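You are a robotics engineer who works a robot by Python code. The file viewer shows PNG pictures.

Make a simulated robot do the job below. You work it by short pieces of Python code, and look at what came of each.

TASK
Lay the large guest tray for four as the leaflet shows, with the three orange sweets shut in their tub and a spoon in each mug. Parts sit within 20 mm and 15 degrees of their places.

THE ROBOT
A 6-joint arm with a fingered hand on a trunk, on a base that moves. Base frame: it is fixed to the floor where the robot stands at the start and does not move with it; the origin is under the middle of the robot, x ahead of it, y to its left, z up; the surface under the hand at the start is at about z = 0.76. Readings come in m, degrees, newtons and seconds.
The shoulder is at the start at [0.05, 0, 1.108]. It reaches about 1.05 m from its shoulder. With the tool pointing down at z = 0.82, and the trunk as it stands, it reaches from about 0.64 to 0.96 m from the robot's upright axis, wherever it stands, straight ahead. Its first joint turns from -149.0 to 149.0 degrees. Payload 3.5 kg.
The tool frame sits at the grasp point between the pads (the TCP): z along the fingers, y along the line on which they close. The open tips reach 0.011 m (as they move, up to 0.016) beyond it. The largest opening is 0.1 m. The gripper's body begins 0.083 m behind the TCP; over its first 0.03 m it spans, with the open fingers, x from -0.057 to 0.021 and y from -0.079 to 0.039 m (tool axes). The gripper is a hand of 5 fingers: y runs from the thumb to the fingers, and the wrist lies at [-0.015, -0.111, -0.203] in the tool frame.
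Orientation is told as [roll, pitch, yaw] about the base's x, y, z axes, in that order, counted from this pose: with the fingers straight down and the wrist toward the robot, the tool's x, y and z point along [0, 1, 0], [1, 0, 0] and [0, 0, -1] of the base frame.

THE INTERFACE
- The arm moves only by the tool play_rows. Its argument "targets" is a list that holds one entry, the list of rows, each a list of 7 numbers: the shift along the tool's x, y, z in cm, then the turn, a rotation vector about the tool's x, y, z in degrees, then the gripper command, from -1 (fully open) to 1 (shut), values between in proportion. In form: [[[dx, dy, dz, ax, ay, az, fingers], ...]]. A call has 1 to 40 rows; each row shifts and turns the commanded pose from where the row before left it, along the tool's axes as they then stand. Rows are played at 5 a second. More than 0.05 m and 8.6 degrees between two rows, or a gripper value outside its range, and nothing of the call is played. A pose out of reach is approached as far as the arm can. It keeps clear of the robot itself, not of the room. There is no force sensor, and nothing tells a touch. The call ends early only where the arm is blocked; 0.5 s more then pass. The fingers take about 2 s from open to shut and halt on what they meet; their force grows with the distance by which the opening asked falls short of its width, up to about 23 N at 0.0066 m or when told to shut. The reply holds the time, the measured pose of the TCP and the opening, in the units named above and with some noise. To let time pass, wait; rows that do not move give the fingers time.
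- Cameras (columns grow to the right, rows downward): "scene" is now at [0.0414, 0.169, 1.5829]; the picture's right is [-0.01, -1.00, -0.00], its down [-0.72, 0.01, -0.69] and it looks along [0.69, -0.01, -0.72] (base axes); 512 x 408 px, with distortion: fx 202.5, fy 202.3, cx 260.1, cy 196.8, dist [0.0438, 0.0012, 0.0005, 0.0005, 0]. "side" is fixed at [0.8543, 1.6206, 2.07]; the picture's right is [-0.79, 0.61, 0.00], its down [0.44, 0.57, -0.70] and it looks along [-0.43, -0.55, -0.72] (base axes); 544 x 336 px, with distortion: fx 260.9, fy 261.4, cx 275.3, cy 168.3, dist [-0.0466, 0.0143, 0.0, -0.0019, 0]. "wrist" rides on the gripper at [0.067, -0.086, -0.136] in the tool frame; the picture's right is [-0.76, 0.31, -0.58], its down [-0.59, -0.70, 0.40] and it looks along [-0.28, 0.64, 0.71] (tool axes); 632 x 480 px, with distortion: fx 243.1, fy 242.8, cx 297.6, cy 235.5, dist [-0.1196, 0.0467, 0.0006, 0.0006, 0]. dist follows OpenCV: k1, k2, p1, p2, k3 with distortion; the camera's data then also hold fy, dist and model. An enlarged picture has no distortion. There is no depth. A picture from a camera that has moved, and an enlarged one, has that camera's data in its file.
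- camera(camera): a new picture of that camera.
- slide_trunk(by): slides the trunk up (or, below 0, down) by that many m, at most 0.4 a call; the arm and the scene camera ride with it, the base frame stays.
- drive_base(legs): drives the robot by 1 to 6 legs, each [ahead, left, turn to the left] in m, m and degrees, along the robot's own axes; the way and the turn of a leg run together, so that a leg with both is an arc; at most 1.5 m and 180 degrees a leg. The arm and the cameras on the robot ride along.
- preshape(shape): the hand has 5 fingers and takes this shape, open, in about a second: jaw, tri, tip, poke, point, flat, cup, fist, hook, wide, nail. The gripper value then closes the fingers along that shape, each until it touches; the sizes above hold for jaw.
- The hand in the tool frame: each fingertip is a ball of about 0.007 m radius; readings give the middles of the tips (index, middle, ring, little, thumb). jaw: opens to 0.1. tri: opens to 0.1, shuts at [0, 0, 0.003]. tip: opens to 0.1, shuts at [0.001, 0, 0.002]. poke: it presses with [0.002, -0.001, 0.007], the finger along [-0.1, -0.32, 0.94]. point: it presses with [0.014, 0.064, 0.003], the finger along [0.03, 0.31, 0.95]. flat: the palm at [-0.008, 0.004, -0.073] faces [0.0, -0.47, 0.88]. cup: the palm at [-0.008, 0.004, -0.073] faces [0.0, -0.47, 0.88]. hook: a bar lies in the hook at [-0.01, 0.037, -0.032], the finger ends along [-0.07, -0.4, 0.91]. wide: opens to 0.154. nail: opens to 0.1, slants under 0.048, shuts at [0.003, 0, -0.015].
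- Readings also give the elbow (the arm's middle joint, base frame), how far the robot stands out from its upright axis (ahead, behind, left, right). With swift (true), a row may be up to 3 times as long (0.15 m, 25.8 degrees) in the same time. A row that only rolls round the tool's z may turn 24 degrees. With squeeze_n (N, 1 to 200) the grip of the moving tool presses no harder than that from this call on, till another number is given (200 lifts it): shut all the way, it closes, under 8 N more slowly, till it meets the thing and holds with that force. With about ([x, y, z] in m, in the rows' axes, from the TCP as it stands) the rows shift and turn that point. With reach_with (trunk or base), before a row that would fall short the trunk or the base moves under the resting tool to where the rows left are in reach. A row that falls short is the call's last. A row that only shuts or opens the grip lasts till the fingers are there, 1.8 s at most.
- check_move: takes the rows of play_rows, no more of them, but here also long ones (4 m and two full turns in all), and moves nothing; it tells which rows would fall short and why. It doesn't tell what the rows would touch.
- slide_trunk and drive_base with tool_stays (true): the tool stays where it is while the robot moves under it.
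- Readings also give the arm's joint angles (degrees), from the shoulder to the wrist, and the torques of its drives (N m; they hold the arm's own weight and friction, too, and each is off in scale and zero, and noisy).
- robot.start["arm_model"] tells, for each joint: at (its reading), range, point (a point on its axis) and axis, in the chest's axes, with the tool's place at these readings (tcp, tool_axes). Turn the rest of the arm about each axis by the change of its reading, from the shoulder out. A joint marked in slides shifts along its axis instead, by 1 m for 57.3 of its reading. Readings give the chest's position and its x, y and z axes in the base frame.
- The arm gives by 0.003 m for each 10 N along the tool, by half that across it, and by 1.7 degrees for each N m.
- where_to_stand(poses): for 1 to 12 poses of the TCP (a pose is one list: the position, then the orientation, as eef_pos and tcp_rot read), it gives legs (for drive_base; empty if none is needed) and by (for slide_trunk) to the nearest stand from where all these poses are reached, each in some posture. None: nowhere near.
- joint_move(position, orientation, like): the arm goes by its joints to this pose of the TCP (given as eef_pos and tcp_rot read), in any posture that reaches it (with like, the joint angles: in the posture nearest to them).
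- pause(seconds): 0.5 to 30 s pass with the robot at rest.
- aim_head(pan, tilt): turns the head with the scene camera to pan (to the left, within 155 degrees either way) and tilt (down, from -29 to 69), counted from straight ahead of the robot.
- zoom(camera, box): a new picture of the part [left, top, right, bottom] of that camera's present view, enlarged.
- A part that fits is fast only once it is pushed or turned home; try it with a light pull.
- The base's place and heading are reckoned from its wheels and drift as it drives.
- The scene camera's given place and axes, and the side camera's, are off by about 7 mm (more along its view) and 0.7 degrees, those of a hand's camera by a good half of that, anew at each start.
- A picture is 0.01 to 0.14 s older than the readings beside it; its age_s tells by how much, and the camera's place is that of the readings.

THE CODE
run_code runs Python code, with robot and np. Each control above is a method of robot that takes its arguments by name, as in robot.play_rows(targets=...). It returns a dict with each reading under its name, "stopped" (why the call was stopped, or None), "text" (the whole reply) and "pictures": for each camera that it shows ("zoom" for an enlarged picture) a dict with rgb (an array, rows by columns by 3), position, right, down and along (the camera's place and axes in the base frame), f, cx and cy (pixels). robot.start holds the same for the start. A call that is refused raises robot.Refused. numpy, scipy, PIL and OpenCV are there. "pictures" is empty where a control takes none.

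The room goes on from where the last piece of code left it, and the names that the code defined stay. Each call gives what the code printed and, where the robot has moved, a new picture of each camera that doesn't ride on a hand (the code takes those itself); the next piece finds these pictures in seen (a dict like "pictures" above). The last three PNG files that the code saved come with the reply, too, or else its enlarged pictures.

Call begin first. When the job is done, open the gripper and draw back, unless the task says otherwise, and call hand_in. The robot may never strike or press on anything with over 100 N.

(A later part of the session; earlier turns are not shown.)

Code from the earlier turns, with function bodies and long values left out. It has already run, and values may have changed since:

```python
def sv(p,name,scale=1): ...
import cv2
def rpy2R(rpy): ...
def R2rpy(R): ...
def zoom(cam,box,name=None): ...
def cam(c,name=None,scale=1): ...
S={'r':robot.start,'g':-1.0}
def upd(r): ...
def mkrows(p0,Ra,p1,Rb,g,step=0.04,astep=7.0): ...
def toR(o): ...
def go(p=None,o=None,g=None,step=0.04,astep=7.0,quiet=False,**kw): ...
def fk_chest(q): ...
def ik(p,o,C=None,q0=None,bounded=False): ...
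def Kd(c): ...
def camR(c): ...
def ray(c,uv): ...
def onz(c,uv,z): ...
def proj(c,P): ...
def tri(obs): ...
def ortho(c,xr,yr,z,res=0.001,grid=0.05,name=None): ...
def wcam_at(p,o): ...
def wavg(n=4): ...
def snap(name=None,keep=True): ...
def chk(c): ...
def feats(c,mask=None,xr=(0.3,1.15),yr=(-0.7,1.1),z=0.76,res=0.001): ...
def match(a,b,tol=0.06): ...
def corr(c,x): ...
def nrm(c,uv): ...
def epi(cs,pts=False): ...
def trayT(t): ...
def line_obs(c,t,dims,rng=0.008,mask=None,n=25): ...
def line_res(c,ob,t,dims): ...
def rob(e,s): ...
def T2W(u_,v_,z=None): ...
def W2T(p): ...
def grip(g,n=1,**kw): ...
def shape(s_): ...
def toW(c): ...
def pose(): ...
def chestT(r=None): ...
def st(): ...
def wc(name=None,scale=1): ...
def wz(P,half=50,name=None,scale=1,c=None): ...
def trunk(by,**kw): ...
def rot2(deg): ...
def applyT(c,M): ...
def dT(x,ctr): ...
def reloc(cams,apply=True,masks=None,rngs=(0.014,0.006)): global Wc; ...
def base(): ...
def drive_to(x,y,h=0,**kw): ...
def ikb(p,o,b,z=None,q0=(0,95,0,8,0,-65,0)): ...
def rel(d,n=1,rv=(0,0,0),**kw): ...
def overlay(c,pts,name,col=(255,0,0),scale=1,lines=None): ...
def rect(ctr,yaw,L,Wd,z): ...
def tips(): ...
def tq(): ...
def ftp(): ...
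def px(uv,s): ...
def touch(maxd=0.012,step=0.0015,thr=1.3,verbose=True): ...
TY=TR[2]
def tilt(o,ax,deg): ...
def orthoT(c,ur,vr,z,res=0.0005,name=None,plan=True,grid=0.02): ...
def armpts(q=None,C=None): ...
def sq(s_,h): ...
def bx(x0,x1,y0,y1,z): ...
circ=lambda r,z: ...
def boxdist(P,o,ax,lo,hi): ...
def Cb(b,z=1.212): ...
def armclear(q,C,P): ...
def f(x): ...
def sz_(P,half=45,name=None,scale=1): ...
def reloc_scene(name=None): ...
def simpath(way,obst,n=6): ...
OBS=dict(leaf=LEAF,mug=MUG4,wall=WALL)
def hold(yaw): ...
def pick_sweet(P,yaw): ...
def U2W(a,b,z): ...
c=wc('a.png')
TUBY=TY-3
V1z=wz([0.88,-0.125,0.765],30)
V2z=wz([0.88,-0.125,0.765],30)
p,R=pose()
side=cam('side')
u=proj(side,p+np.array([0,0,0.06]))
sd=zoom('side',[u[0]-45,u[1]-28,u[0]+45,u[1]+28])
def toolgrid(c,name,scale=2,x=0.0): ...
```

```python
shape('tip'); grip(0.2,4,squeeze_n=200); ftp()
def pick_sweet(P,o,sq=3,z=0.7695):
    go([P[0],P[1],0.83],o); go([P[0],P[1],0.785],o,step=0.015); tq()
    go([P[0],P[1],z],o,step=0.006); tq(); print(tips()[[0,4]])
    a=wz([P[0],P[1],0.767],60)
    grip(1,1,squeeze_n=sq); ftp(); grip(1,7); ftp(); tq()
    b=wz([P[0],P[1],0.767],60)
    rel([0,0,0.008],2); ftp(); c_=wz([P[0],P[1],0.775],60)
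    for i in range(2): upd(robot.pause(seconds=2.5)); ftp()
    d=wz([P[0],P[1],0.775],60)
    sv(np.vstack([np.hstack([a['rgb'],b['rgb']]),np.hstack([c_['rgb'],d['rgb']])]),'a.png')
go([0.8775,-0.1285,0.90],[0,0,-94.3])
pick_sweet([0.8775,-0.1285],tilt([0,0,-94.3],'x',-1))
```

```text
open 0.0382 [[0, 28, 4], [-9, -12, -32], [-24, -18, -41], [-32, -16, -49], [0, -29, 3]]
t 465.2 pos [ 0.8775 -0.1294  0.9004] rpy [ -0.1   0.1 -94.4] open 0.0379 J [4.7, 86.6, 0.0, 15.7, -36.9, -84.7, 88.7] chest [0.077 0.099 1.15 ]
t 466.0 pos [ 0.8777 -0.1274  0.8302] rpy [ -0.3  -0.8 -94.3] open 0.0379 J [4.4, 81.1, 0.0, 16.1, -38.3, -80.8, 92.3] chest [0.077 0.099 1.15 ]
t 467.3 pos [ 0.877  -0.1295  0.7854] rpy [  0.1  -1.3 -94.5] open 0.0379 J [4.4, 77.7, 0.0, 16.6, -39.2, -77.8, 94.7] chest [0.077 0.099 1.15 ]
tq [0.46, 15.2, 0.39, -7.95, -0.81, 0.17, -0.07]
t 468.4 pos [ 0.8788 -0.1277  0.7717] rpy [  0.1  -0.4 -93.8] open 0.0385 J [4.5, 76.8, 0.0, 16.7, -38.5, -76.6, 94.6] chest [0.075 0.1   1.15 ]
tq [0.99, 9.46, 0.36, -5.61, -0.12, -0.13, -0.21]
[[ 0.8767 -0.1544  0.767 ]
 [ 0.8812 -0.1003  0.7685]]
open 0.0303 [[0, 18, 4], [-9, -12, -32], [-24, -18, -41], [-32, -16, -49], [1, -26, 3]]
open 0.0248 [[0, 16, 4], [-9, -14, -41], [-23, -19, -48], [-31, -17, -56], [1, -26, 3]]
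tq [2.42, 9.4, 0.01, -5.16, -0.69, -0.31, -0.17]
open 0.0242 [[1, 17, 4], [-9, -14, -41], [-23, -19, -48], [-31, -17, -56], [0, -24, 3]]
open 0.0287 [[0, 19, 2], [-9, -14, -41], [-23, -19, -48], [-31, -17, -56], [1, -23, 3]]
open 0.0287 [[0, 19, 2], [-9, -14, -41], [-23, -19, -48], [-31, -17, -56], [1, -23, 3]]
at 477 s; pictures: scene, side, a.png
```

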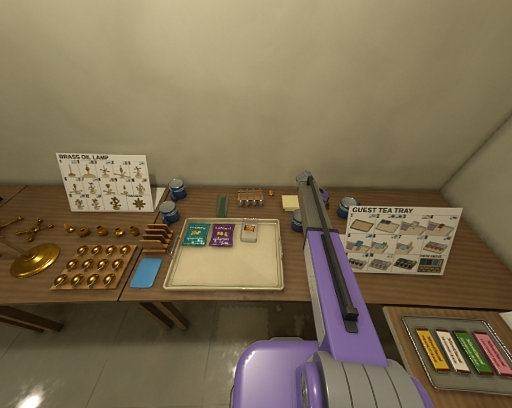

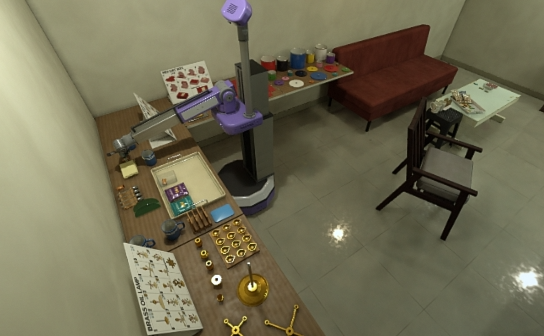

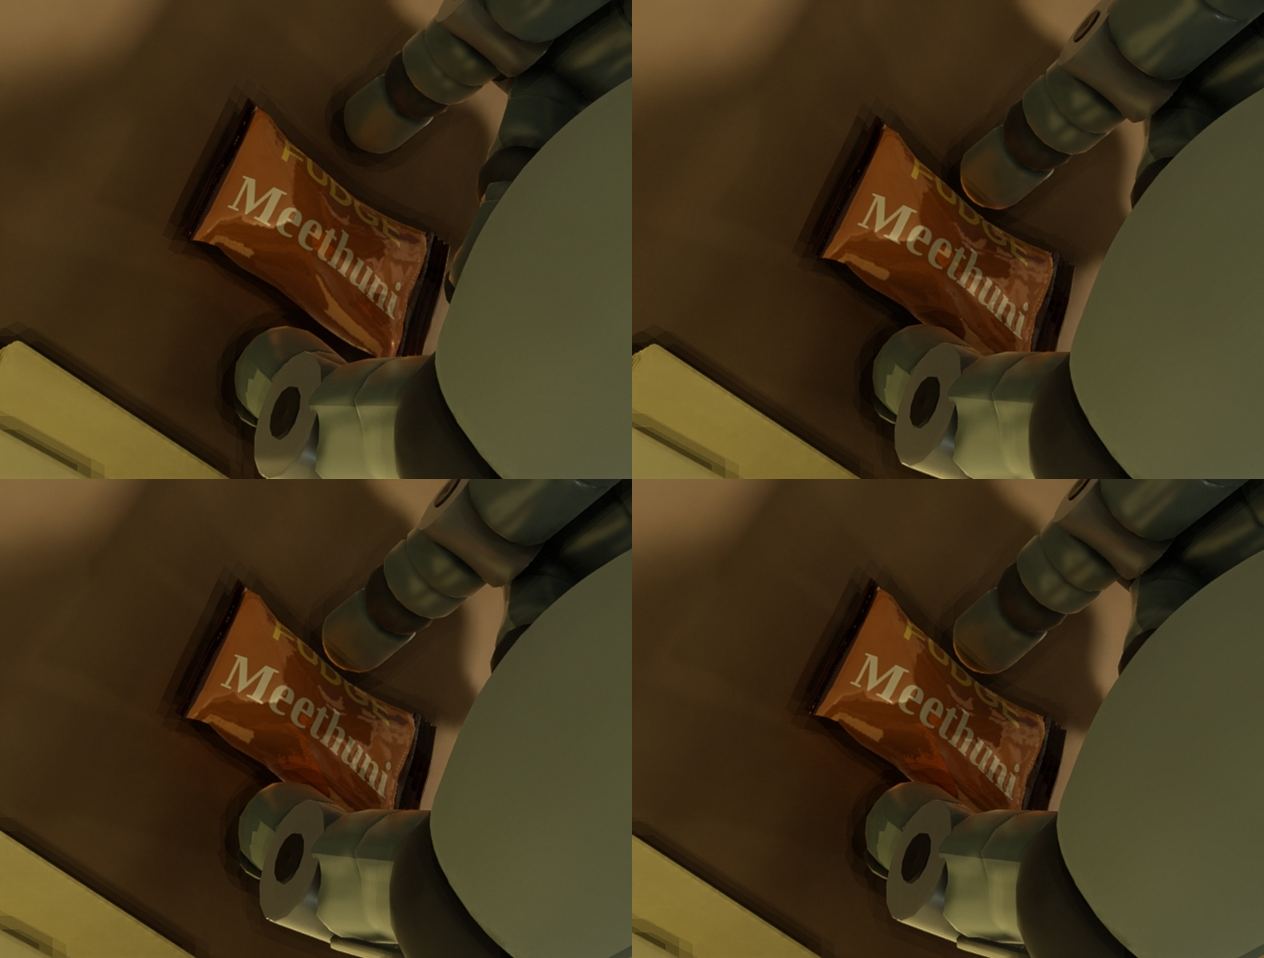

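```python
rel([0,0,0.012],2); upd(robot.pause(seconds=2)); ftp(); a=wz(pose()[0],60)
def held(lo=0.022): 
    f=S['r']['fingertips']; return f[0][1]-f[4][1]-0.014>lo
Rs=rpy2R([0,0,TUBY])
way=[([0.87,-0.125,0.83],[0,0,-94]),([0.86,0.08,0.835],[0,0,-60]),([0.80,0.22,0.835],[0,0,-25]),(U2W(-0.002,-0.012,0.835),Rs)]
if held() and simpath(way,OBS):
    for p_,o_ in way:
        go(p_,o_,step=0.025,astep=6); ftp()
        if not held(): break
b=wz(pose()[0],60); sv(np.hstack([a['rgb'],b['rgb']]),'a.png')
if held():
    go(U2W(-0.002,-0.012,0.80),Rs,step=0.012); tq()
    go(U2W(-0.002,-0.016,0.787),Rs,step=0.006); tq(); ftp()
    wz(pose()[0],100,'b.png')
```

```text
open 0.0287 [[0, 19, 2], [-9, -14, -41], [-23, -19, -48], [-31, -17, -56], [1, -23, 3]]
path ok True end q [-24.4  77.2   0.    1.5 -23.4 -46.1  40.1] {'leaf': 0.113, 'mug': 0.028, 'wall': 0.041}
t 481.1 pos [ 0.8695 -0.1253  0.8286] rpy [  0.1  -0.3 -93.9] open 0.0287 J [4.3, 81.0, 0.0, 15.5, -37.8, -80.2, 92.0] chest [0.078 0.099 1.15 ]
open 0.0287 [[0, 19, 2], [-9, -14, -41], [-23, -19, -48], [-31, -17, -56], [1, -23, 3]]
t 483.2 pos [0.8593 0.0818 0.8367] rpy [ -0.2   0.2 -60.3] open 0.0287 J [-10.4, 80.7, 0.0, 11.4, -36.3, -68.9, 76.6] chest [0.077 0.1   1.148]
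open 0.0287 [[0, 19, 2], [-9, -14, -41], [-23, -19, -48], [-31, -17, -56], [1, -23, 3]]
t 485.1 pos [0.8004 0.2203 0.8355] rpy [  0.4  -0.3 -24.7] open 0.0286 J [-19.5, 79.2, 0.0, 6.7, -29.2, -52.6, 52.9] chest [0.077 0.1   1.148]
open 0.0286 [[0, 19, 2], [-9, -14, -41], [-23, -19, -48], [-31, -17, -56], [1, -23, 3]]
t 486.6 pos [0.7017 0.2668 0.8356] rpy [-0.5  0.1 -8.3] open 0.0216 J [-24.5, 77.4, 0.0, 1.5, -23.8, -46.6, 40.4] chest [0.077 0.1   1.148]
open 0.0216 [[0, 16, 4], [-8, -13, -35], [-24, -16, -42], [-33, -16, -50], [1, -17, 3]]
at 487 s; pictures: scene, side, a.png
```

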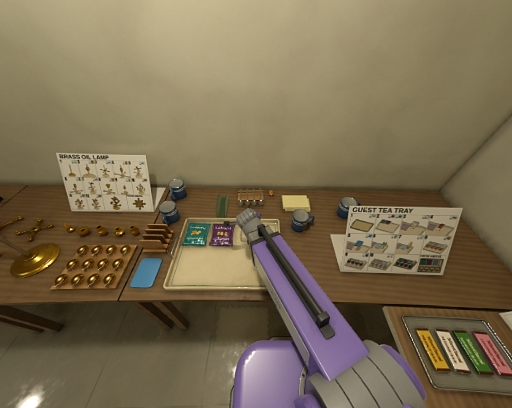

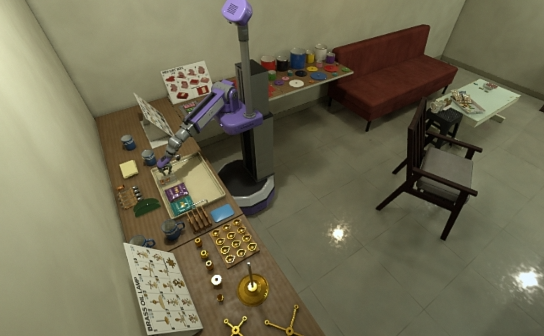

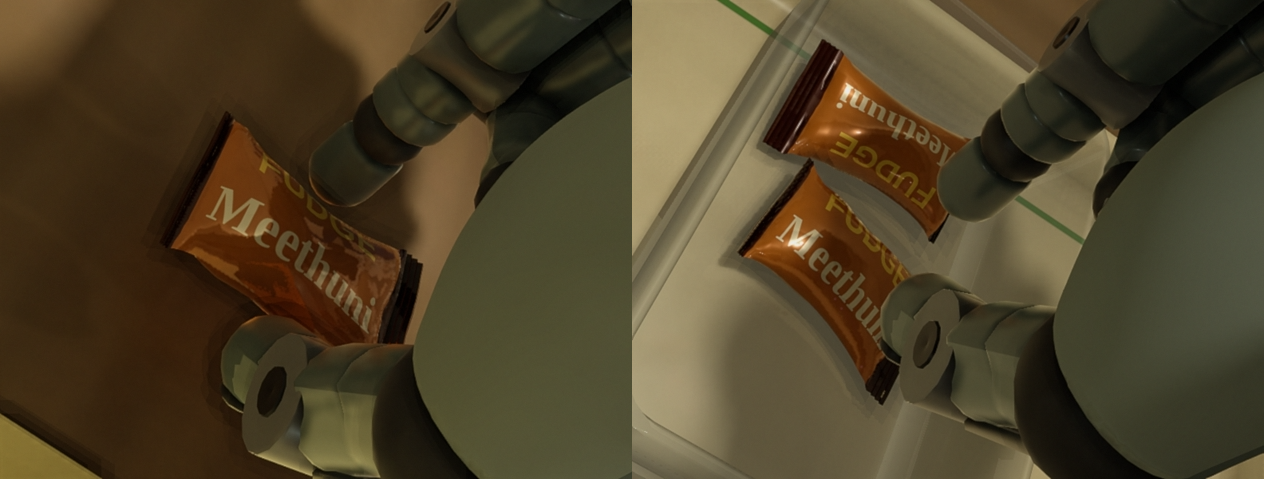

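```python
grip(0.2,2,squeeze_n=200); go(T2W(0.088,0.15,0.89),[0,10,TUBY])
c=wc(); reloc([c],apply=False)
sv(np.hstack([orthoT(c,[0.0,0.2],[0.0,0.2],z_,0.00033) for z_ in(0.812,0.776)]),'b.png')
go([0.90,0.12,0.90],[0,-10,10]); V1=wc('a.png'); V1z=wz([0.985,0.12,0.765],30)
go([0.93,0.10,0.88],[0,-10,40]); V2=wc(); V2z=wz([0.985,0.12,0.765],30)
sv(np.hstack([ortho(cc,[0.90,1.06],[0.04,0.22],0.766,res=0.0003,grid=0.01) for cc in (V1,V2)]),'c.png')
```

```text
t 490.2 pos [0.7635 0.2608 0.8907] rpy [ 0.  10.  -7.9] open 0.0385 J [-19.8, 86.1, 0.0, 5.9, -12.0, -61.6, 27.3] chest [0.077 0.1   1.148]
reloc [ 1.83 -0.1   0.03] inliers R,L,back,front [7, 0, 20, 0] of 27 med 0.09
t 491.7 pos [0.8987 0.1199 0.8983] rpy [ 0.2 -9.8 10.2] open 0.0386 J [-2.4, 83.7, 0.0, 9.0, 14.3, -38.3, -19.2] chest [0.077 0.1   1.148]
t 493.2 pos [0.9309 0.0991 0.8805] rpy [  0.  -10.1  40.1] open 0.0386 J [4.2, 82.9, 0.0, 13.4, 41.6, -55.2, -64.2] chest [0.077 0.099 1.148]
at 493 s; pictures: scene, side, b.png, a.png, c.png
```

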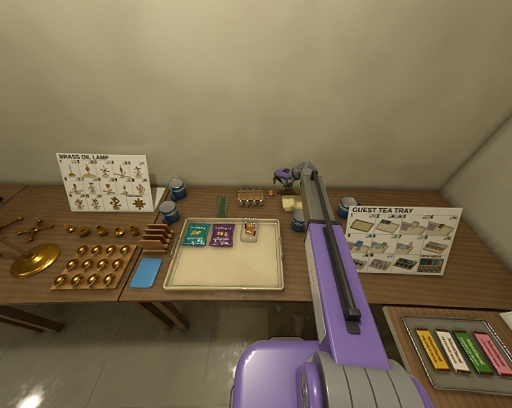

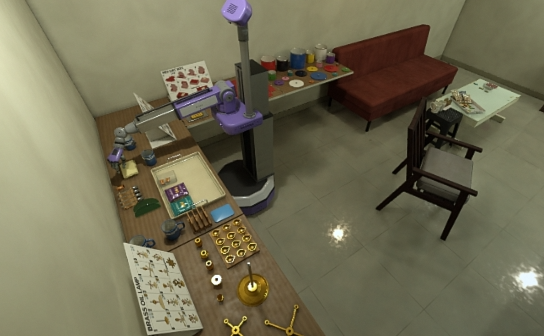

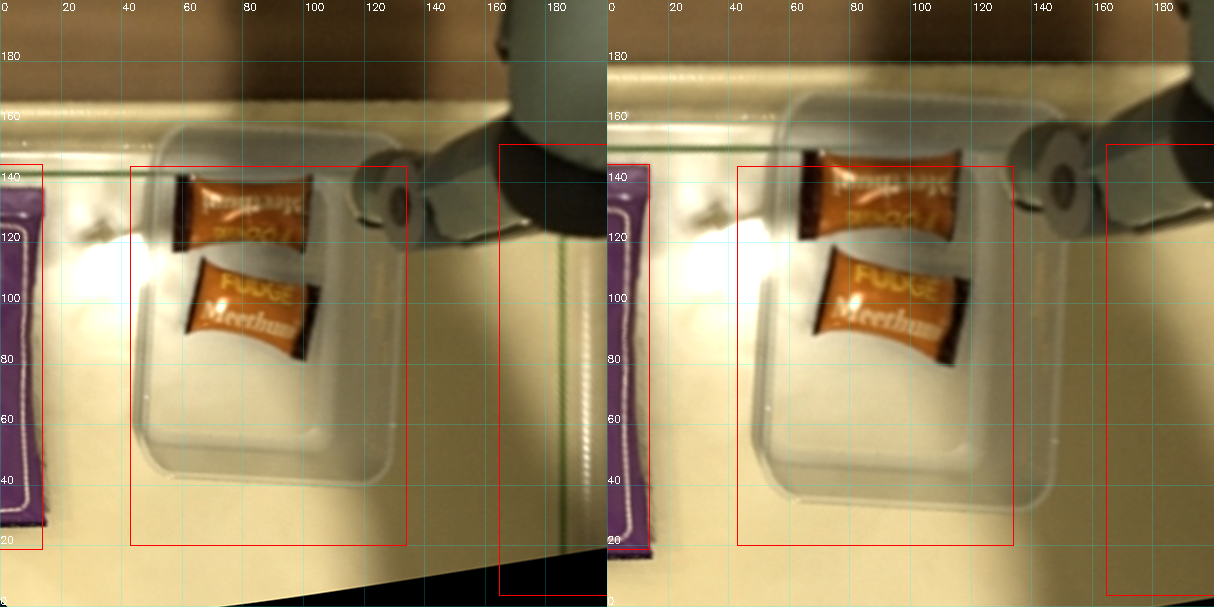

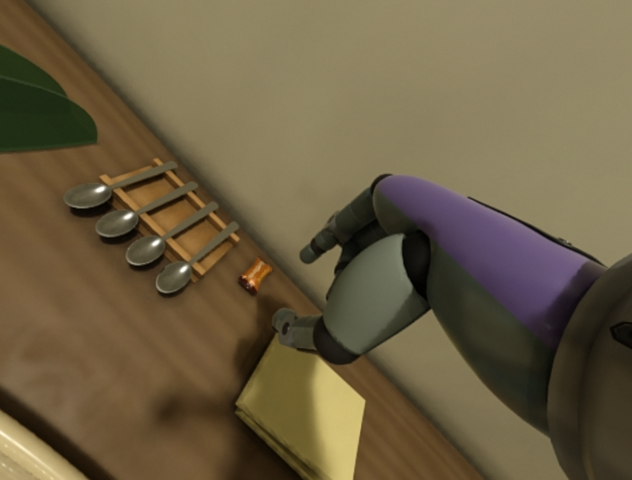

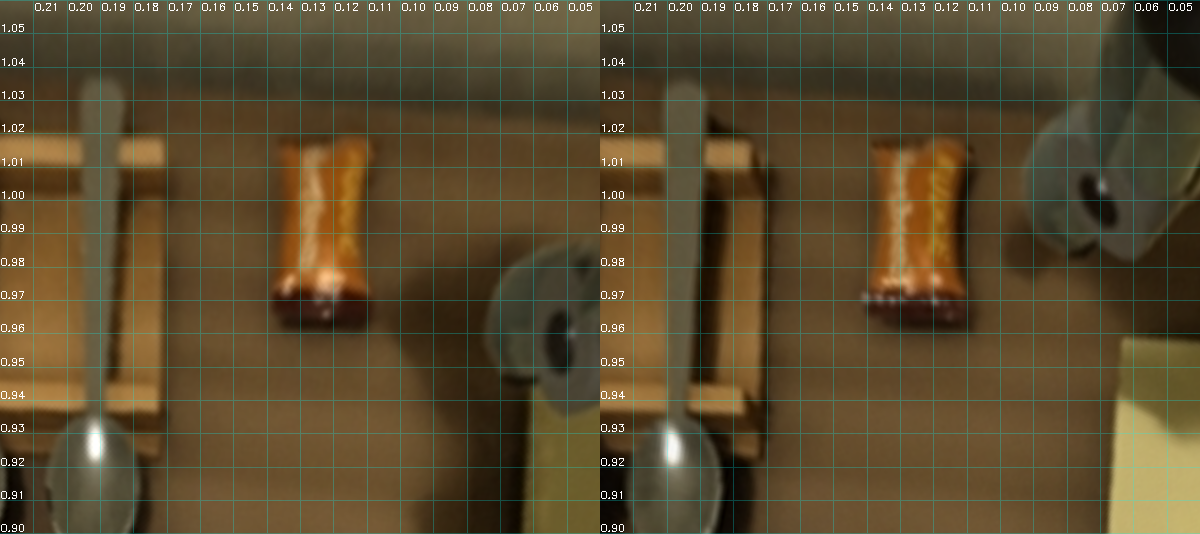

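```python
go([0.80,0.22,0.89],[0,0,0]); shape('poke'); grip(-1,2); ftp()
go(U2W(0,0.02,0.86),[0,0,TUBY]); 
side=cam('side'); u=proj(side,pose()[0]+np.array([0,0,0.03])); sd=zoom('side',[u[0]-45,u[1]-28,u[0]+45,u[1]+28])
toolgrid(sd,'a.png',2); toolgrid(wc(),'b.png',1.5)
```

```text
t 495.0 pos [0.8003 0.2196 0.8907] rpy [ 0.  -0.4 -0.5] open 0.0386 J [-15.1, 84.5, 0.0, 5.4, -9.4, -48.0, 15.6] chest [0.077 0.1   1.148]
open 0.0 [[4, 1, 0], [-9, -12, -33], [-23, -17, -41], [-35, -16, -48], [7, -3, -39]]
t 498.6 pos [0.7338 0.2629 0.8594] rpy [ 0.   0.  -7.9] open 0.0 J [-22.7, 80.6, 0.0, 2.8, -21.0, -48.7, 36.2] chest [0.077 0.1   1.148]
at 499 s; pictures: scene, side, a.png, b.png
```

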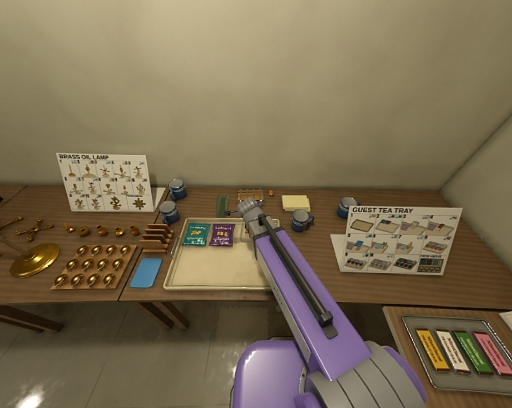

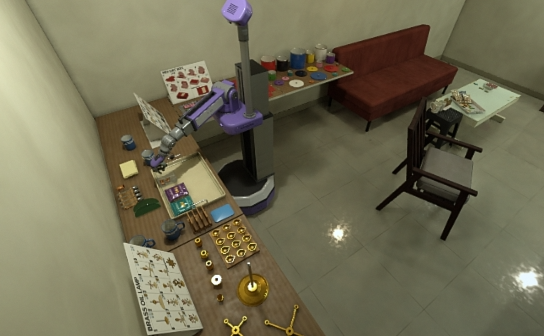

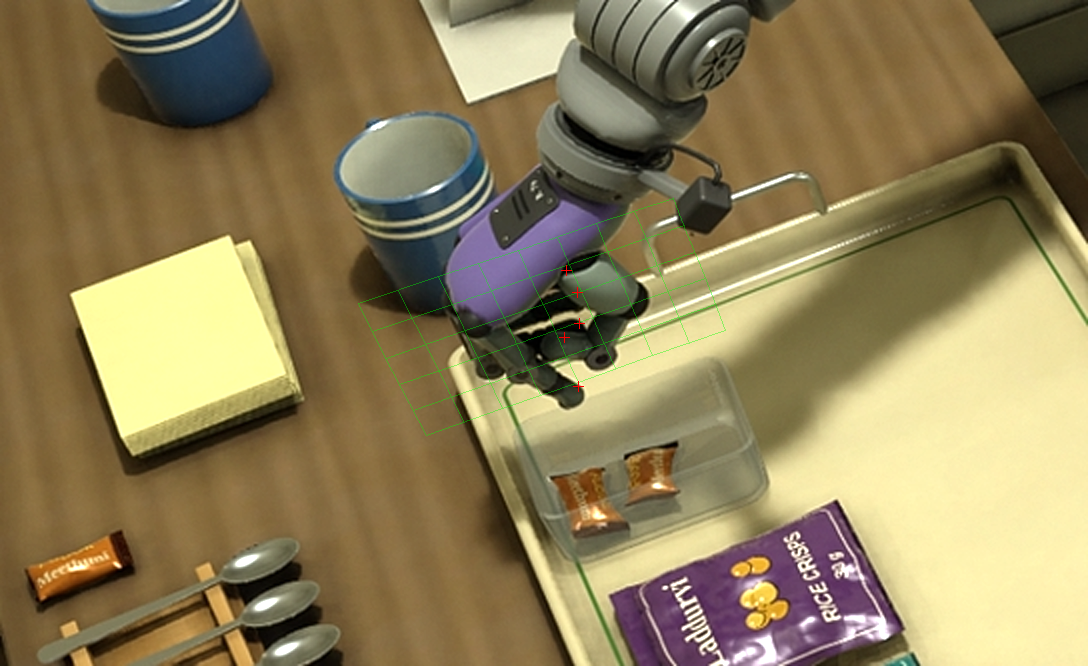

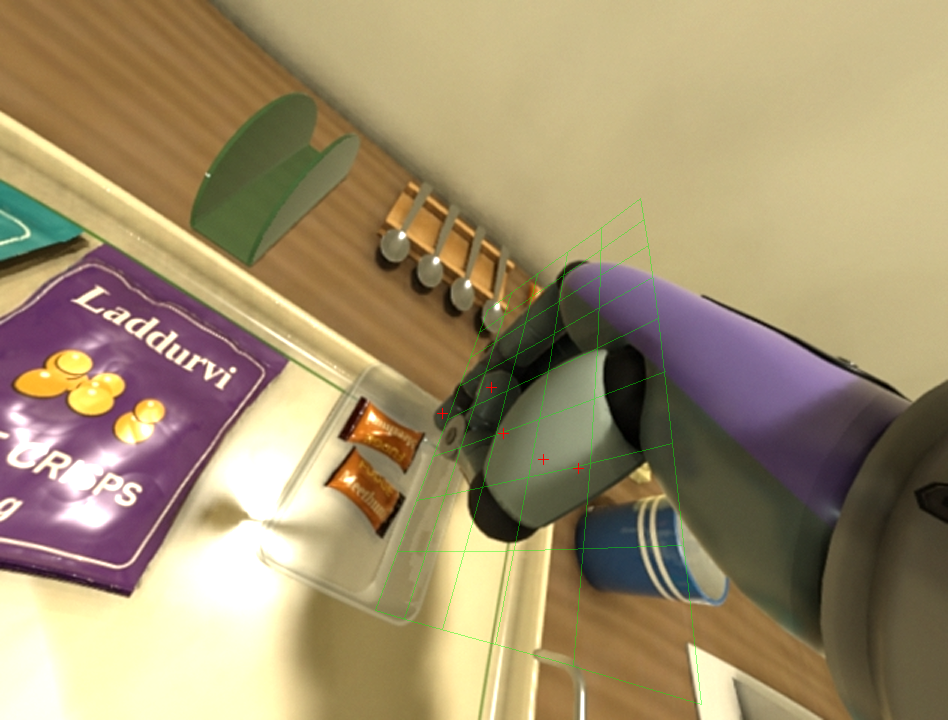

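```python
Rs=rpy2R([0,0,TUBY])
go(U2W(0.006,0.0175,0.80),Rs,step=0.02); tq()
go(U2W(0.006,0.0175,0.789),Rs,step=0.005); tq()
hit=touch(0.008,step=0.002,thr=1.2)
a=wz(pose()[0],90)
print(hit); st()
if not hit:
    go(U2W(0.005,-0.012,0.781),Rs,step=0.004); tq()
b=wz(pose()[0],90); sv(np.hstack([a['rgb'],b['rgb']]),'a.png')
```

```text
t 499.7 pos [0.7276 0.2551 0.8006] rpy [-0.   0.1 -7.8] open 0.0 J [-22.1, 74.2, 0.0, 3.2, -22.8, -42.5, 38.6] chest [0.077 0.1   1.149]
tq [0.18, 11.16, 0.33, -9.9, -0.31, 0.82, -0.08]
t 500.7 pos [0.7311 0.2564 0.7881] rpy [-0.   0.1 -7.8] open 0.0 J [-22.1, 73.0, 0.0, 3.5, -23.3, -41.5, 39.2] chest [0.077 0.1   1.148]
tq [-0.07, 10.88, 0.37, -10.26, -0.32, 1.03, -0.05]
  cmd 0.7861 meas 0.7869 dtq -0.06 tq6 1.04
  cmd 0.7841 meas 0.7848 dtq -0.20 tq6 0.88
  cmd 0.7821 meas 0.7823 dtq -0.32 tq6 0.91
  cmd 0.7801 meas 0.7810 dtq -0.46 tq6 0.67
False
t 503.3 pos [0.7292 0.2578 0.781 ] rpy [-0.1  0.1 -8.4] open 0.0 J [-22.3, 72.3, 0.0, 3.6, -24.3, -41.1, 40.6] chest [0.077 0.1   1.148]
t 505.2 pos [0.7007 0.2586 0.7814] rpy [-0.2  0.1 -7.8] open 0.0 J [-23.5, 71.4, 0.0, 2.2, -25.3, -40.5, 42.2] chest [0.076 0.099 1.149]
tq [-0.16, 10.25, 0.37, -10.78, -0.41, 0.86, -0.04]
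at 505 s; pictures: scene, side, a.png
```

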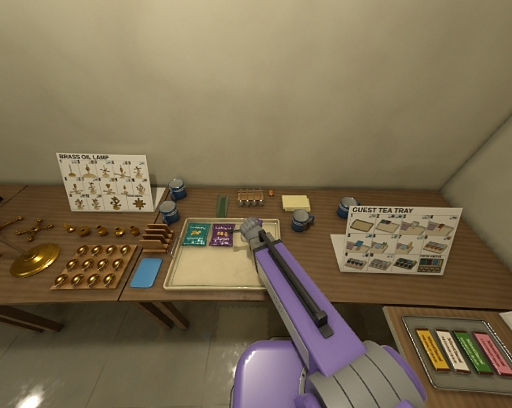

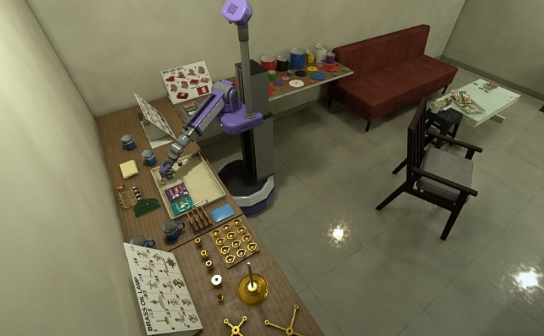

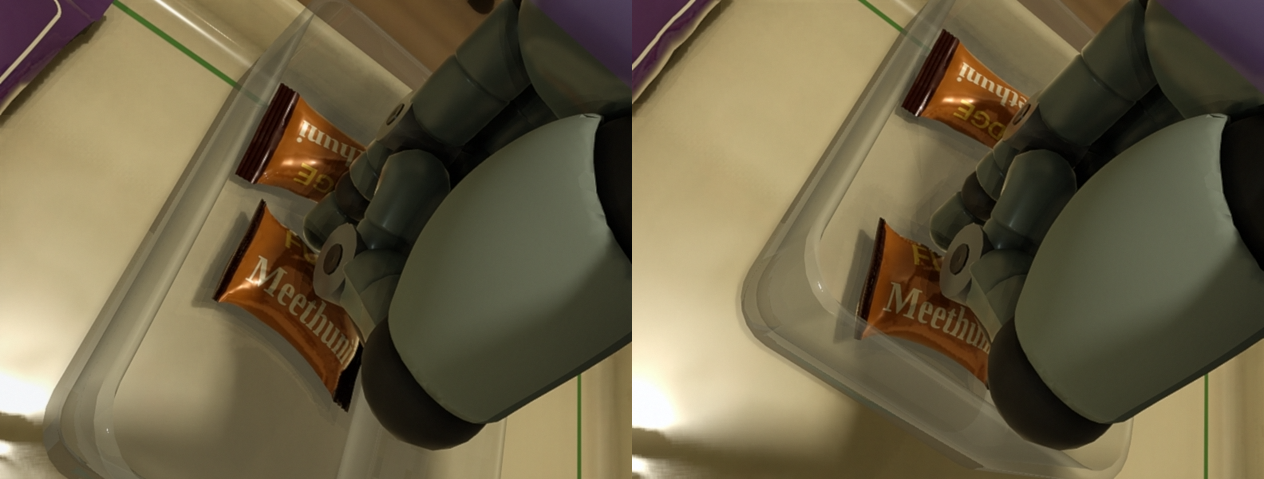

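```python
go(U2W(0.006,-0.034,0.7815),Rs,step=0.004); tq()
go(U2W(0.006,-0.026,0.786),Rs,step=0.005); rel([0,0,0.05],4)
go(T2W(0.088,0.14,0.89),[0,10,TUBY])
c=wc(); reloc([c],apply=False)
sv(np.hstack([orthoT(c,[0.0,0.2],[0.0,0.2],z_,0.00033) for z_ in(0.812,0.776)]),'b.png')
P3=np.array([0.9925,0.1235,0.771]); R3=tilt([0,0,89],'y',-35)
for b in[(0.077,0.10,-4),(0.085,0.06,-4)]:
    print(ikb(P3,R3,b),ikb(U2W(0,-0.015,0.79),tilt([0,0,-8],'y',-15),b),ikb(U2W(0,-0.015,0.835),tilt([0,0,-8],'y',-15),b))
```

```text
t 506.8 pos [0.6815 0.2635 0.7811] rpy [ 0.3 -0.5 -7.9] open 0.0 J [-24.7, 70.5, 0.0, 1.1, -26.7, -39.7, 44.8] chest [0.076 0.099 1.149]
tq [-0.39, 9.49, 0.5, -11.5, -0.22, 0.73, -0.13]
t 507.4 pos [0.6847 0.2614 0.7864] rpy [ 0.2  0.3 -7.8] open 0.0 J [-24.3, 71.4, 0.0, 1.3, -25.4, -40.7, 43.1] chest [0.076 0.099 1.149]
t 510.0 pos [0.7518 0.2607 0.8894] rpy [-0.3 10.1 -8. ] open 0.0 J [-20.2, 85.9, 0.0, 5.3, -12.4, -61.5, 27.9] chest [0.077 0.099 1.149]
reloc [ 1.98 -1.29 -0.01] inliers R,L,back,front [7, 0, 21, 0] of 28 med 0.02
(array([   2.2,   75.1,    0. ,   17.8,   50.5,  -56.2, -129.5]), np.True_) (array([-29.5,  72.8,   0. ,   3.5, -39. , -53.3,  46.9]), np.True_) (array([-29.5,  77.5,   0. ,   2.9, -37. , -56.9,  43.4]), np.True_)
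(array([  -0.8,   74.8,    0. ,   17.2,   50.1,  -53.8, -127.5]), np.True_) (array([-33.8,  73.2,   0. ,   4.1, -39.8, -56.1,  50.5]), np.True_) (array([-33.8,  77.7,   0. ,   3.5, -38. , -59.7,  47.2]), np.True_)
at 510 s; pictures: scene, side, b.png
```

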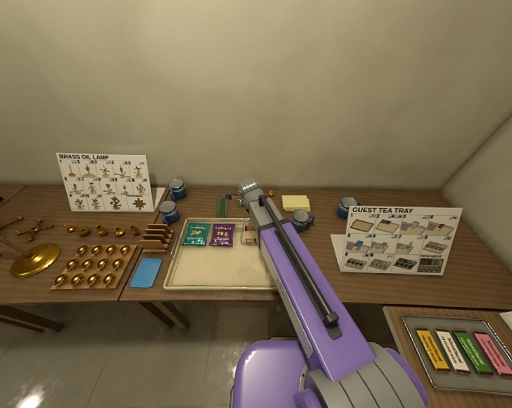

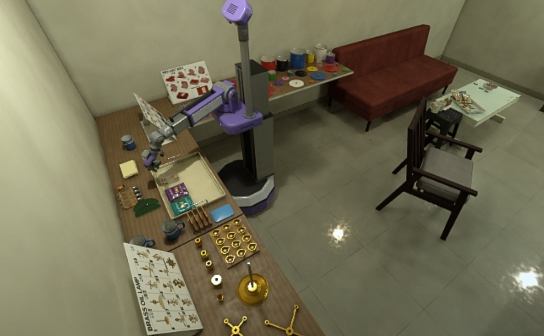

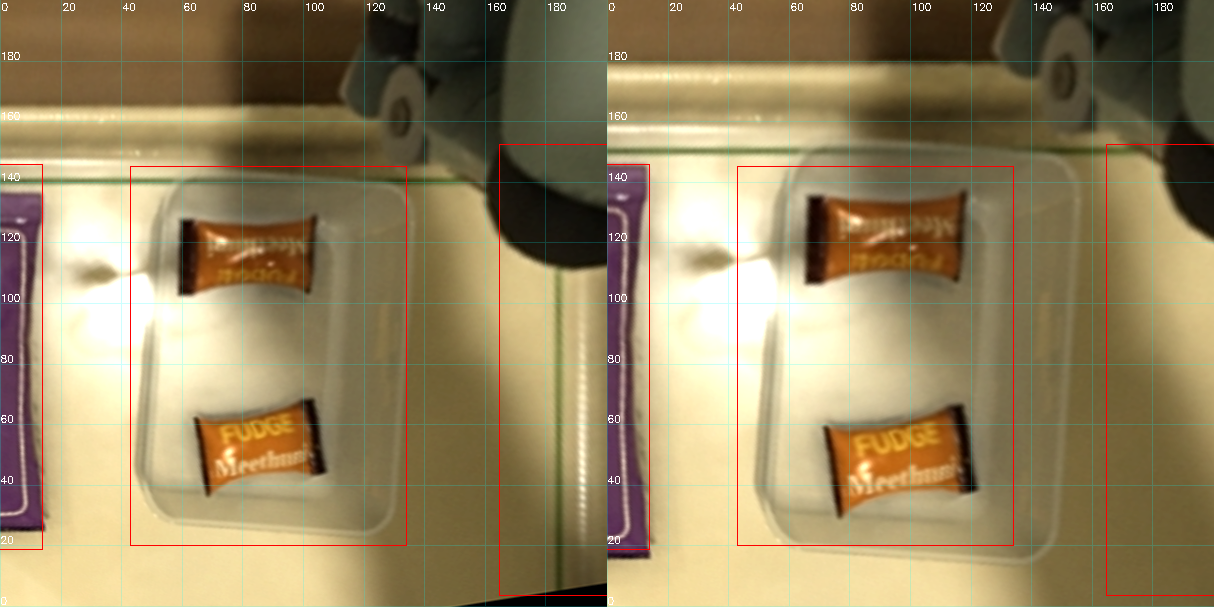

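```python
TUB=T2W(0.091,0.085); TUBY=TY-3.5
shape('tip'); grip(0.25,4,squeeze_n=200); ftp()
R3=tilt(tilt([0,0,89],'y',-33),'x',-1.5)
way=[([0.88,0.15,0.90],[0,0,40]),([0.975,0.1235,0.85],R3),([0.9925,0.1235,0.80],R3)]
if simpath(way+[([0.9925,0.1235,0.77],R3)],OBS):
    for p_,o_ in way: go(p_,o_,step=0.025,astep=6); tq()
c=wc(); overlay(c,[P3],'a.png',scale=1.5,lines=[rect(P3,-1,0.052,0.03,0.766)]); print(tips())
zoom('side',[100,160,160,220],'b.png');
```

```text
open 0.037 [[0, 25, 4], [-9, -12, -32], [-23, -17, -41], [-33, -17, -50], [0, -27, 3]]
path ok True end q [   2.5   75.3    0.    18.3   50.7  -58.6 -128.5] {'leaf': 0.13, 'mug': 0.205, 'wall': -0.01}
t 515.5 pos [0.88   0.1484 0.8986] rpy [ 0.  -0.1 40. ] open 0.037 J [-1.3, 86.1, 0.0, 11.4, 28.2, -60.1, -51.2] chest [0.078 0.1   1.15 ]
tq [0.15, 13.76, 0.44, -2.91, 0.63, 0.84, -0.09]
t 518.0 pos [0.9748 0.1221 0.8524] rpy [-33.   -1.1  89.7] open 0.037 J [2.6, 80.9, 0.0, 16.2, 48.0, -62.2, -123.6] chest [0.078 0.1   1.15 ]
tq [0.05, 15.61, 0.41, -5.01, 0.91, 0.25, 0.03]
t 519.2 pos [0.9923 0.1241 0.7976] rpy [-32.8  -1.5  89.7] open 0.037 J [2.5, 77.2, 0.0, 17.8, 49.9, -59.9, -126.5] chest [0.078 0.1   1.15 ]
tq [0.02, 16.43, 0.27, -8.02, 1.0, 0.35, -0.02]
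[[0.9948 0.1489 0.7948]
 [0.9823 0.1114 0.8292]
 [0.9897 0.1059 0.8438]
 [0.9927 0.1055 0.8572]
 [0.9938 0.0975 0.794 ]]
at 519 s; pictures: scene, side, a.png, b.png
```

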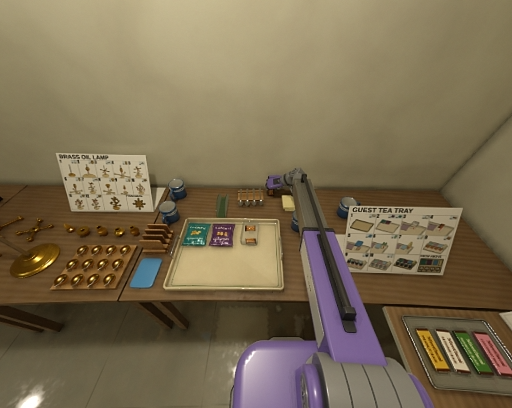

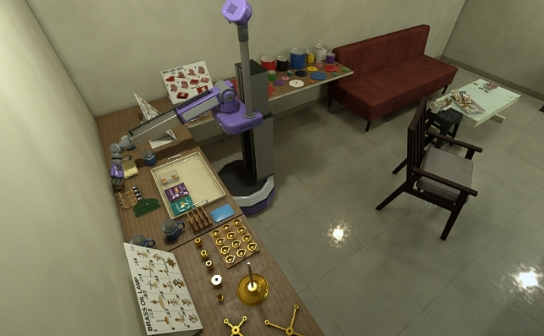

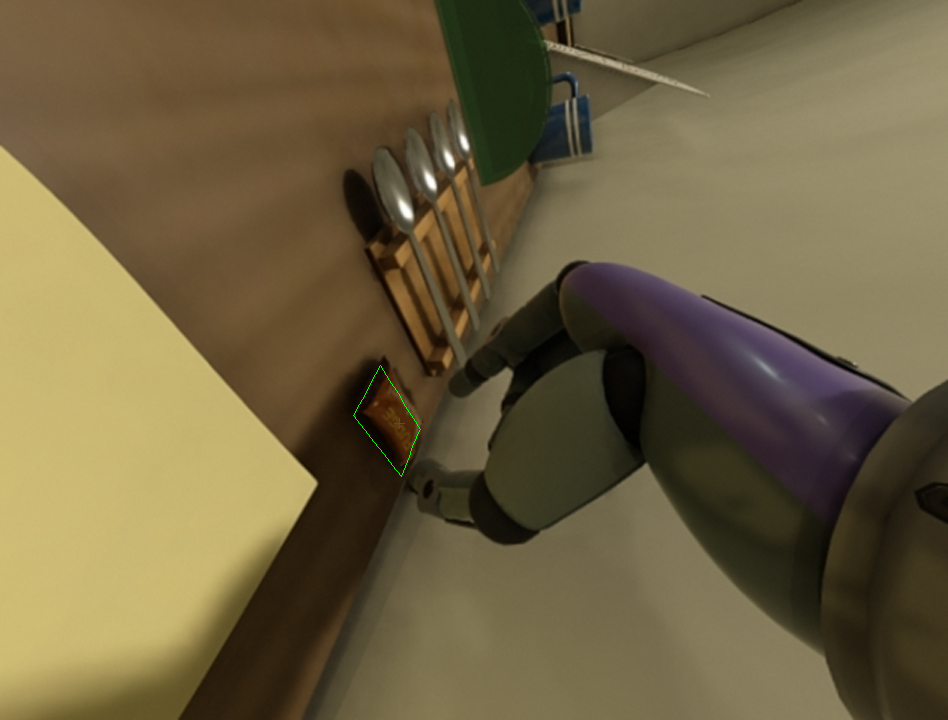

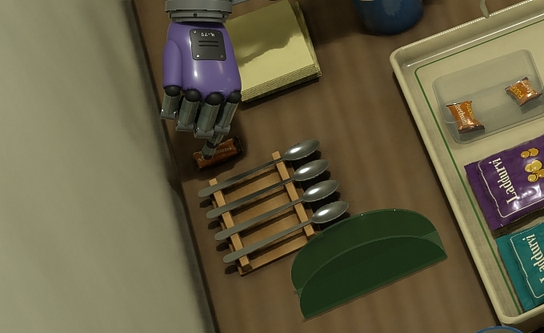

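```python
print(onz(c,px([317,483],1.5),0.795),onz(c,px([317,483],1.5),0.79))
z3=wz(P3,40); sv(np.clip(np.hstack([z3['rgb'],V1z['rgb']])*1.8,0,255).astype(np.uint8),'a.png')
sv(np.clip(np.hstack([ortho(cc,[0.95,1.03],[0.085,0.165],0.7665,res=0.0002,grid=0.01) for cc in (V1z,V2z,z3)])*1.6,0,255).astype(np.uint8),'c.png')
```

```text
[0.9376 0.0658 0.795 ] [0.9426 0.0677 0.79  ]
at 519 s; pictures: a.png, c.png
```

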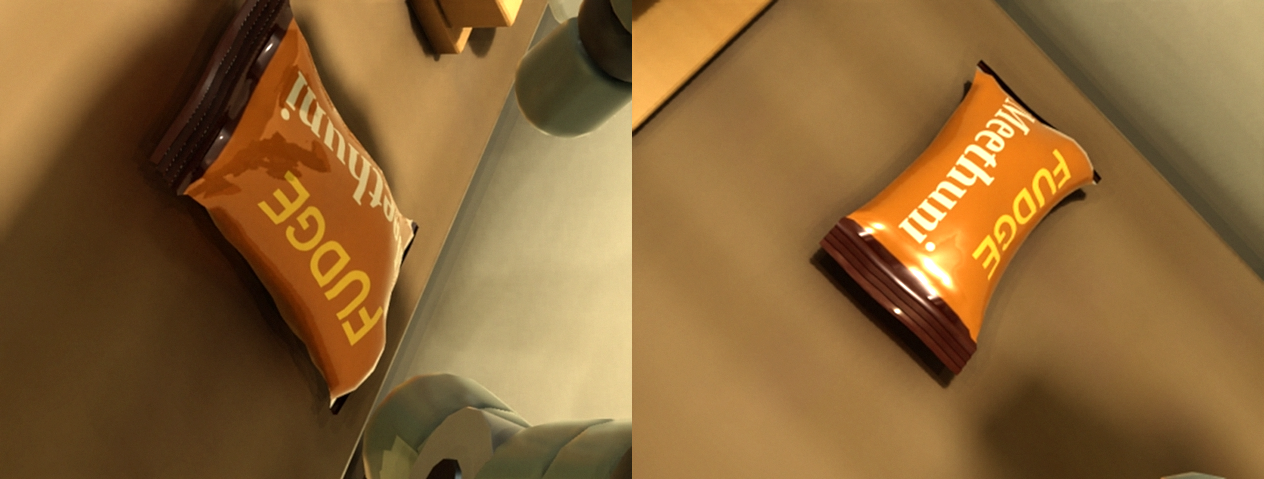

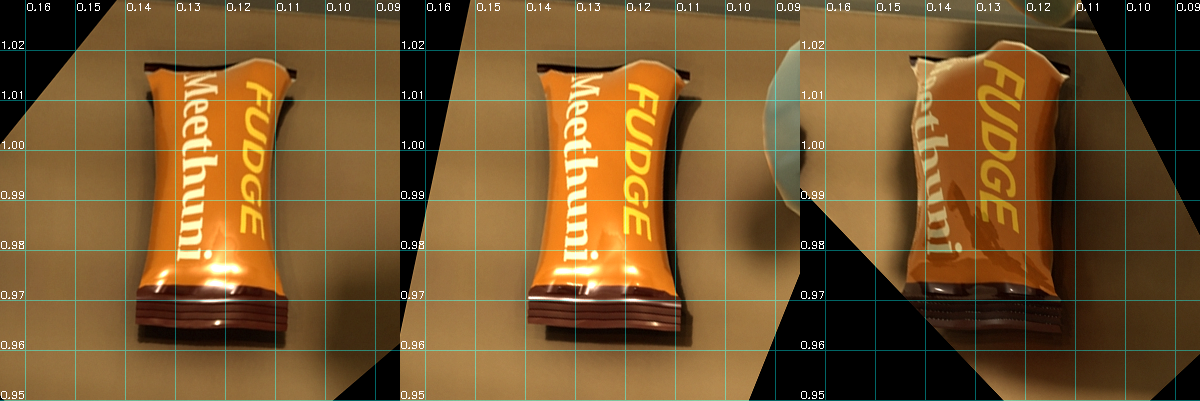

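```python
def path(way,step=0.03,astep=7.0,**kw):
    p,R=pose(); rows=[]
    for w_ in way:
        p1=np.array(w_[0],float); R1=toR(w_[1]); rows+=mkrows(p,R,p1,R1,S['g'],w_[2] if len(w_)>2 else step,astep); p,R=p1,R1
    for i in range(0,len(rows),40):
        r=upd(robot.play_rows(targets=[rows[i:i+40]],**kw))
        if r.get('stopped') or 'out of reach' in r['text']: print('SHORT',[l for l in r['text'].split('\n') if 'reach' in l]); break
    st(); return r
def h3(yaw): return tilt(tilt([0,0,yaw],'y',-33),'x',-1.5)
go([0.9905,0.125,0.778],R3,step=0.008); tq()
touch(0.009,step=0.0015,thr=1.5); print(tips()[[0,4]])
a=wz(P3,60)
grip(1,1,squeeze_n=2.5); ftp(); grip(1,8); ftp(); tq()
b=wz(P3,60)
rel([0,0,0.012],2); ftp(); c_=wz(P3+[0,0,0.008],60)
sv(np.vstack([np.hstack([a['rgb'],b['rgb']]),np.hstack([c_['rgb'],c_['rgb']*0])]),'a.png')
way=[([0.975,0.125,0.83],R3),([0.90,0.17,0.835],h3(58)),([0.79,0.23,0.835],h3(20)),(T2W(0.092,0.0875,0.835),h3(TY+3)),(T2W(0.092,0.0875,0.805),h3(TY+3))]
simpath(way,OBS)
```

```text
t 520.3 pos [0.9893 0.1245 0.7786] rpy [-33.   -1.   89.9] open 0.037 J [2.4, 75.8, 0.0, 18.0, 50.3, -58.8, -128.1] chest [0.078 0.1   1.15 ]
tq [0.23, 15.35, 0.36, -8.19, 1.13, 0.1, 0.0]
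  cmd 0.7771 meas 0.7771 dtq 0.48 tq6 0.31
  cmd 0.7756 meas 0.7758 dtq 0.25 tq6 0.35
  cmd 0.7741 meas 0.7739 dtq 0.26 tq6 0.31
  cmd 0.7726 meas 0.7733 dtq 0.21 tq6 0.35
  cmd 0.7711 meas 0.7720 dtq -0.89 tq6 0.22
  cmd 0.7696 meas 0.7728 dtq -2.06 tq6 0.40
[[0.9936 0.1508 0.7697]
 [0.9934 0.0988 0.7702]]
open 0.0186 [[1, 16, 4], [-9, -14, -38], [-23, -18, -46], [-34, -17, -53], [-3, -18, 1]]
open 0.025 [[1, 16, 4], [-8, -14, -39], [-23, -18, -46], [-34, -17, -54], [-2, -18, 2]]
tq [-1.03, 13.66, 0.11, -8.1, 0.88, -0.07, 0.01]
open 0.0247 [[1, 16, 4], [-8, -14, -39], [-23, -18, -46], [-34, -17, -54], [-1, -17, 1]]
path ok True end q [-34.   72.4   0.    4.3 -52.3 -60.8  42.4] {'leaf': 0.132, 'mug': 0.213, 'wall': -0.006}
at 527 s; pictures: scene, side, a.png
```

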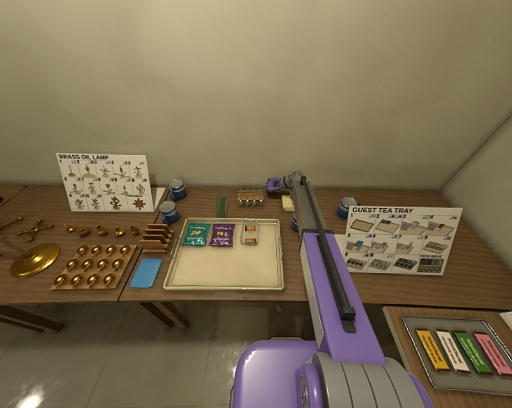

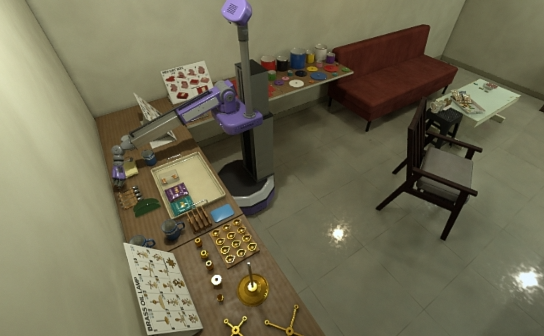

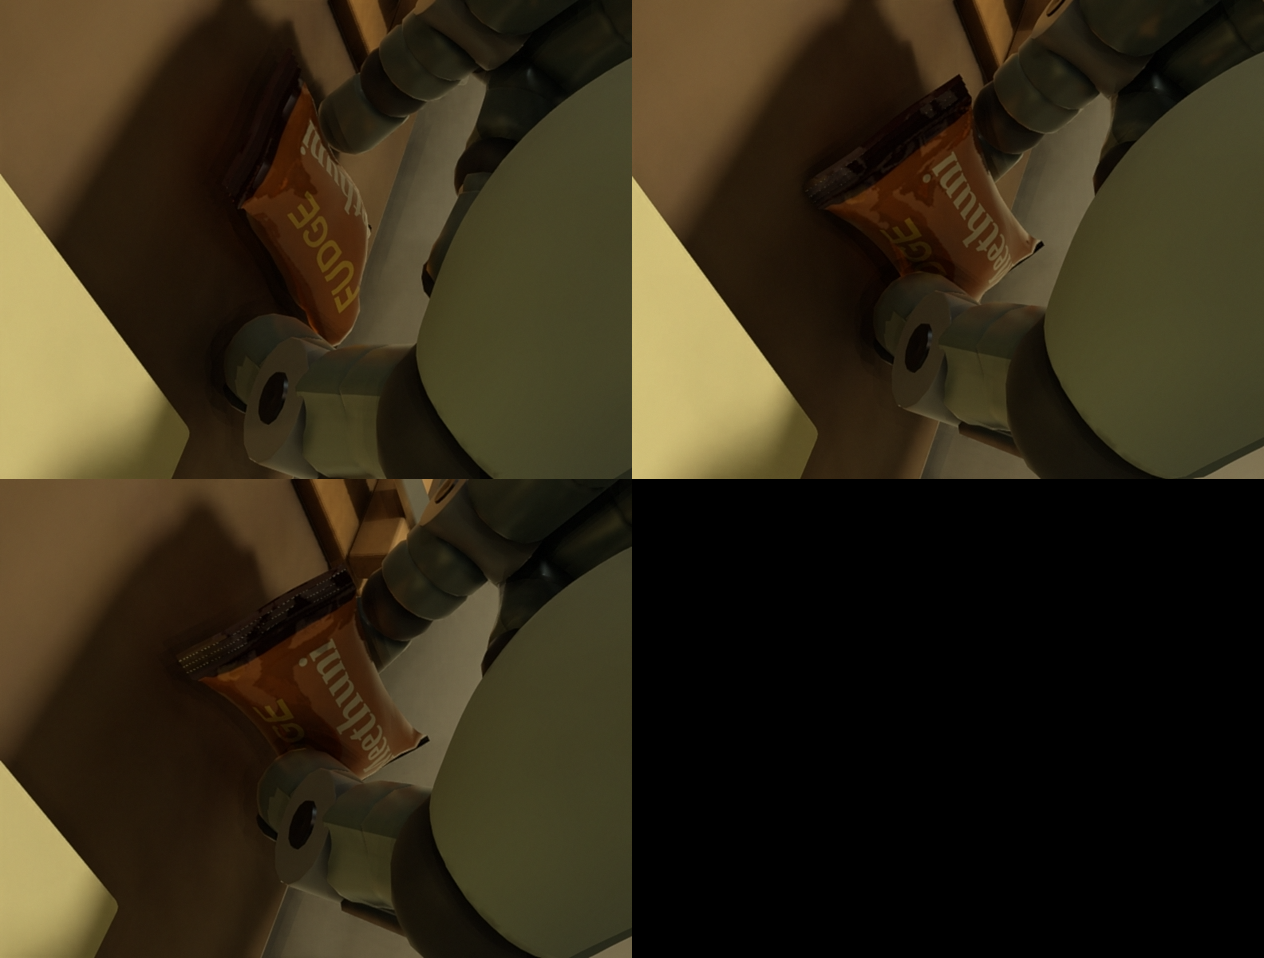

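```python
ims=[]
for i in range(4):
    upd(robot.pause(seconds=2.5)); ftp(); ims.append(wz(P3+[0,0,0.008],60)['rgb'])
sv(np.clip(np.vstack([np.hstack(ims[:2]),np.hstack(ims[2:])])*1.5,0,255).astype(np.uint8),'a.png')
```

```text
open 0.024 [[1, 16, 4], [-8, -14, -39], [-23, -18, -46], [-34, -17, -54], [-2, -16, 3]]
open 0.024 [[1, 16, 4], [-8, -14, -39], [-23, -18, -46], [-34, -17, -54], [-2, -16, 3]]
open 0.024 [[1, 16, 4], [-8, -14, -39], [-23, -18, -46], [-34, -17, -54], [-2, -16, 3]]
open 0.024 [[1, 16, 4], [-8, -14, -39], [-23, -18, -46], [-34, -17, -54], [-2, -16, 3]]
at 537 s; pictures: scene, side, a.png
```

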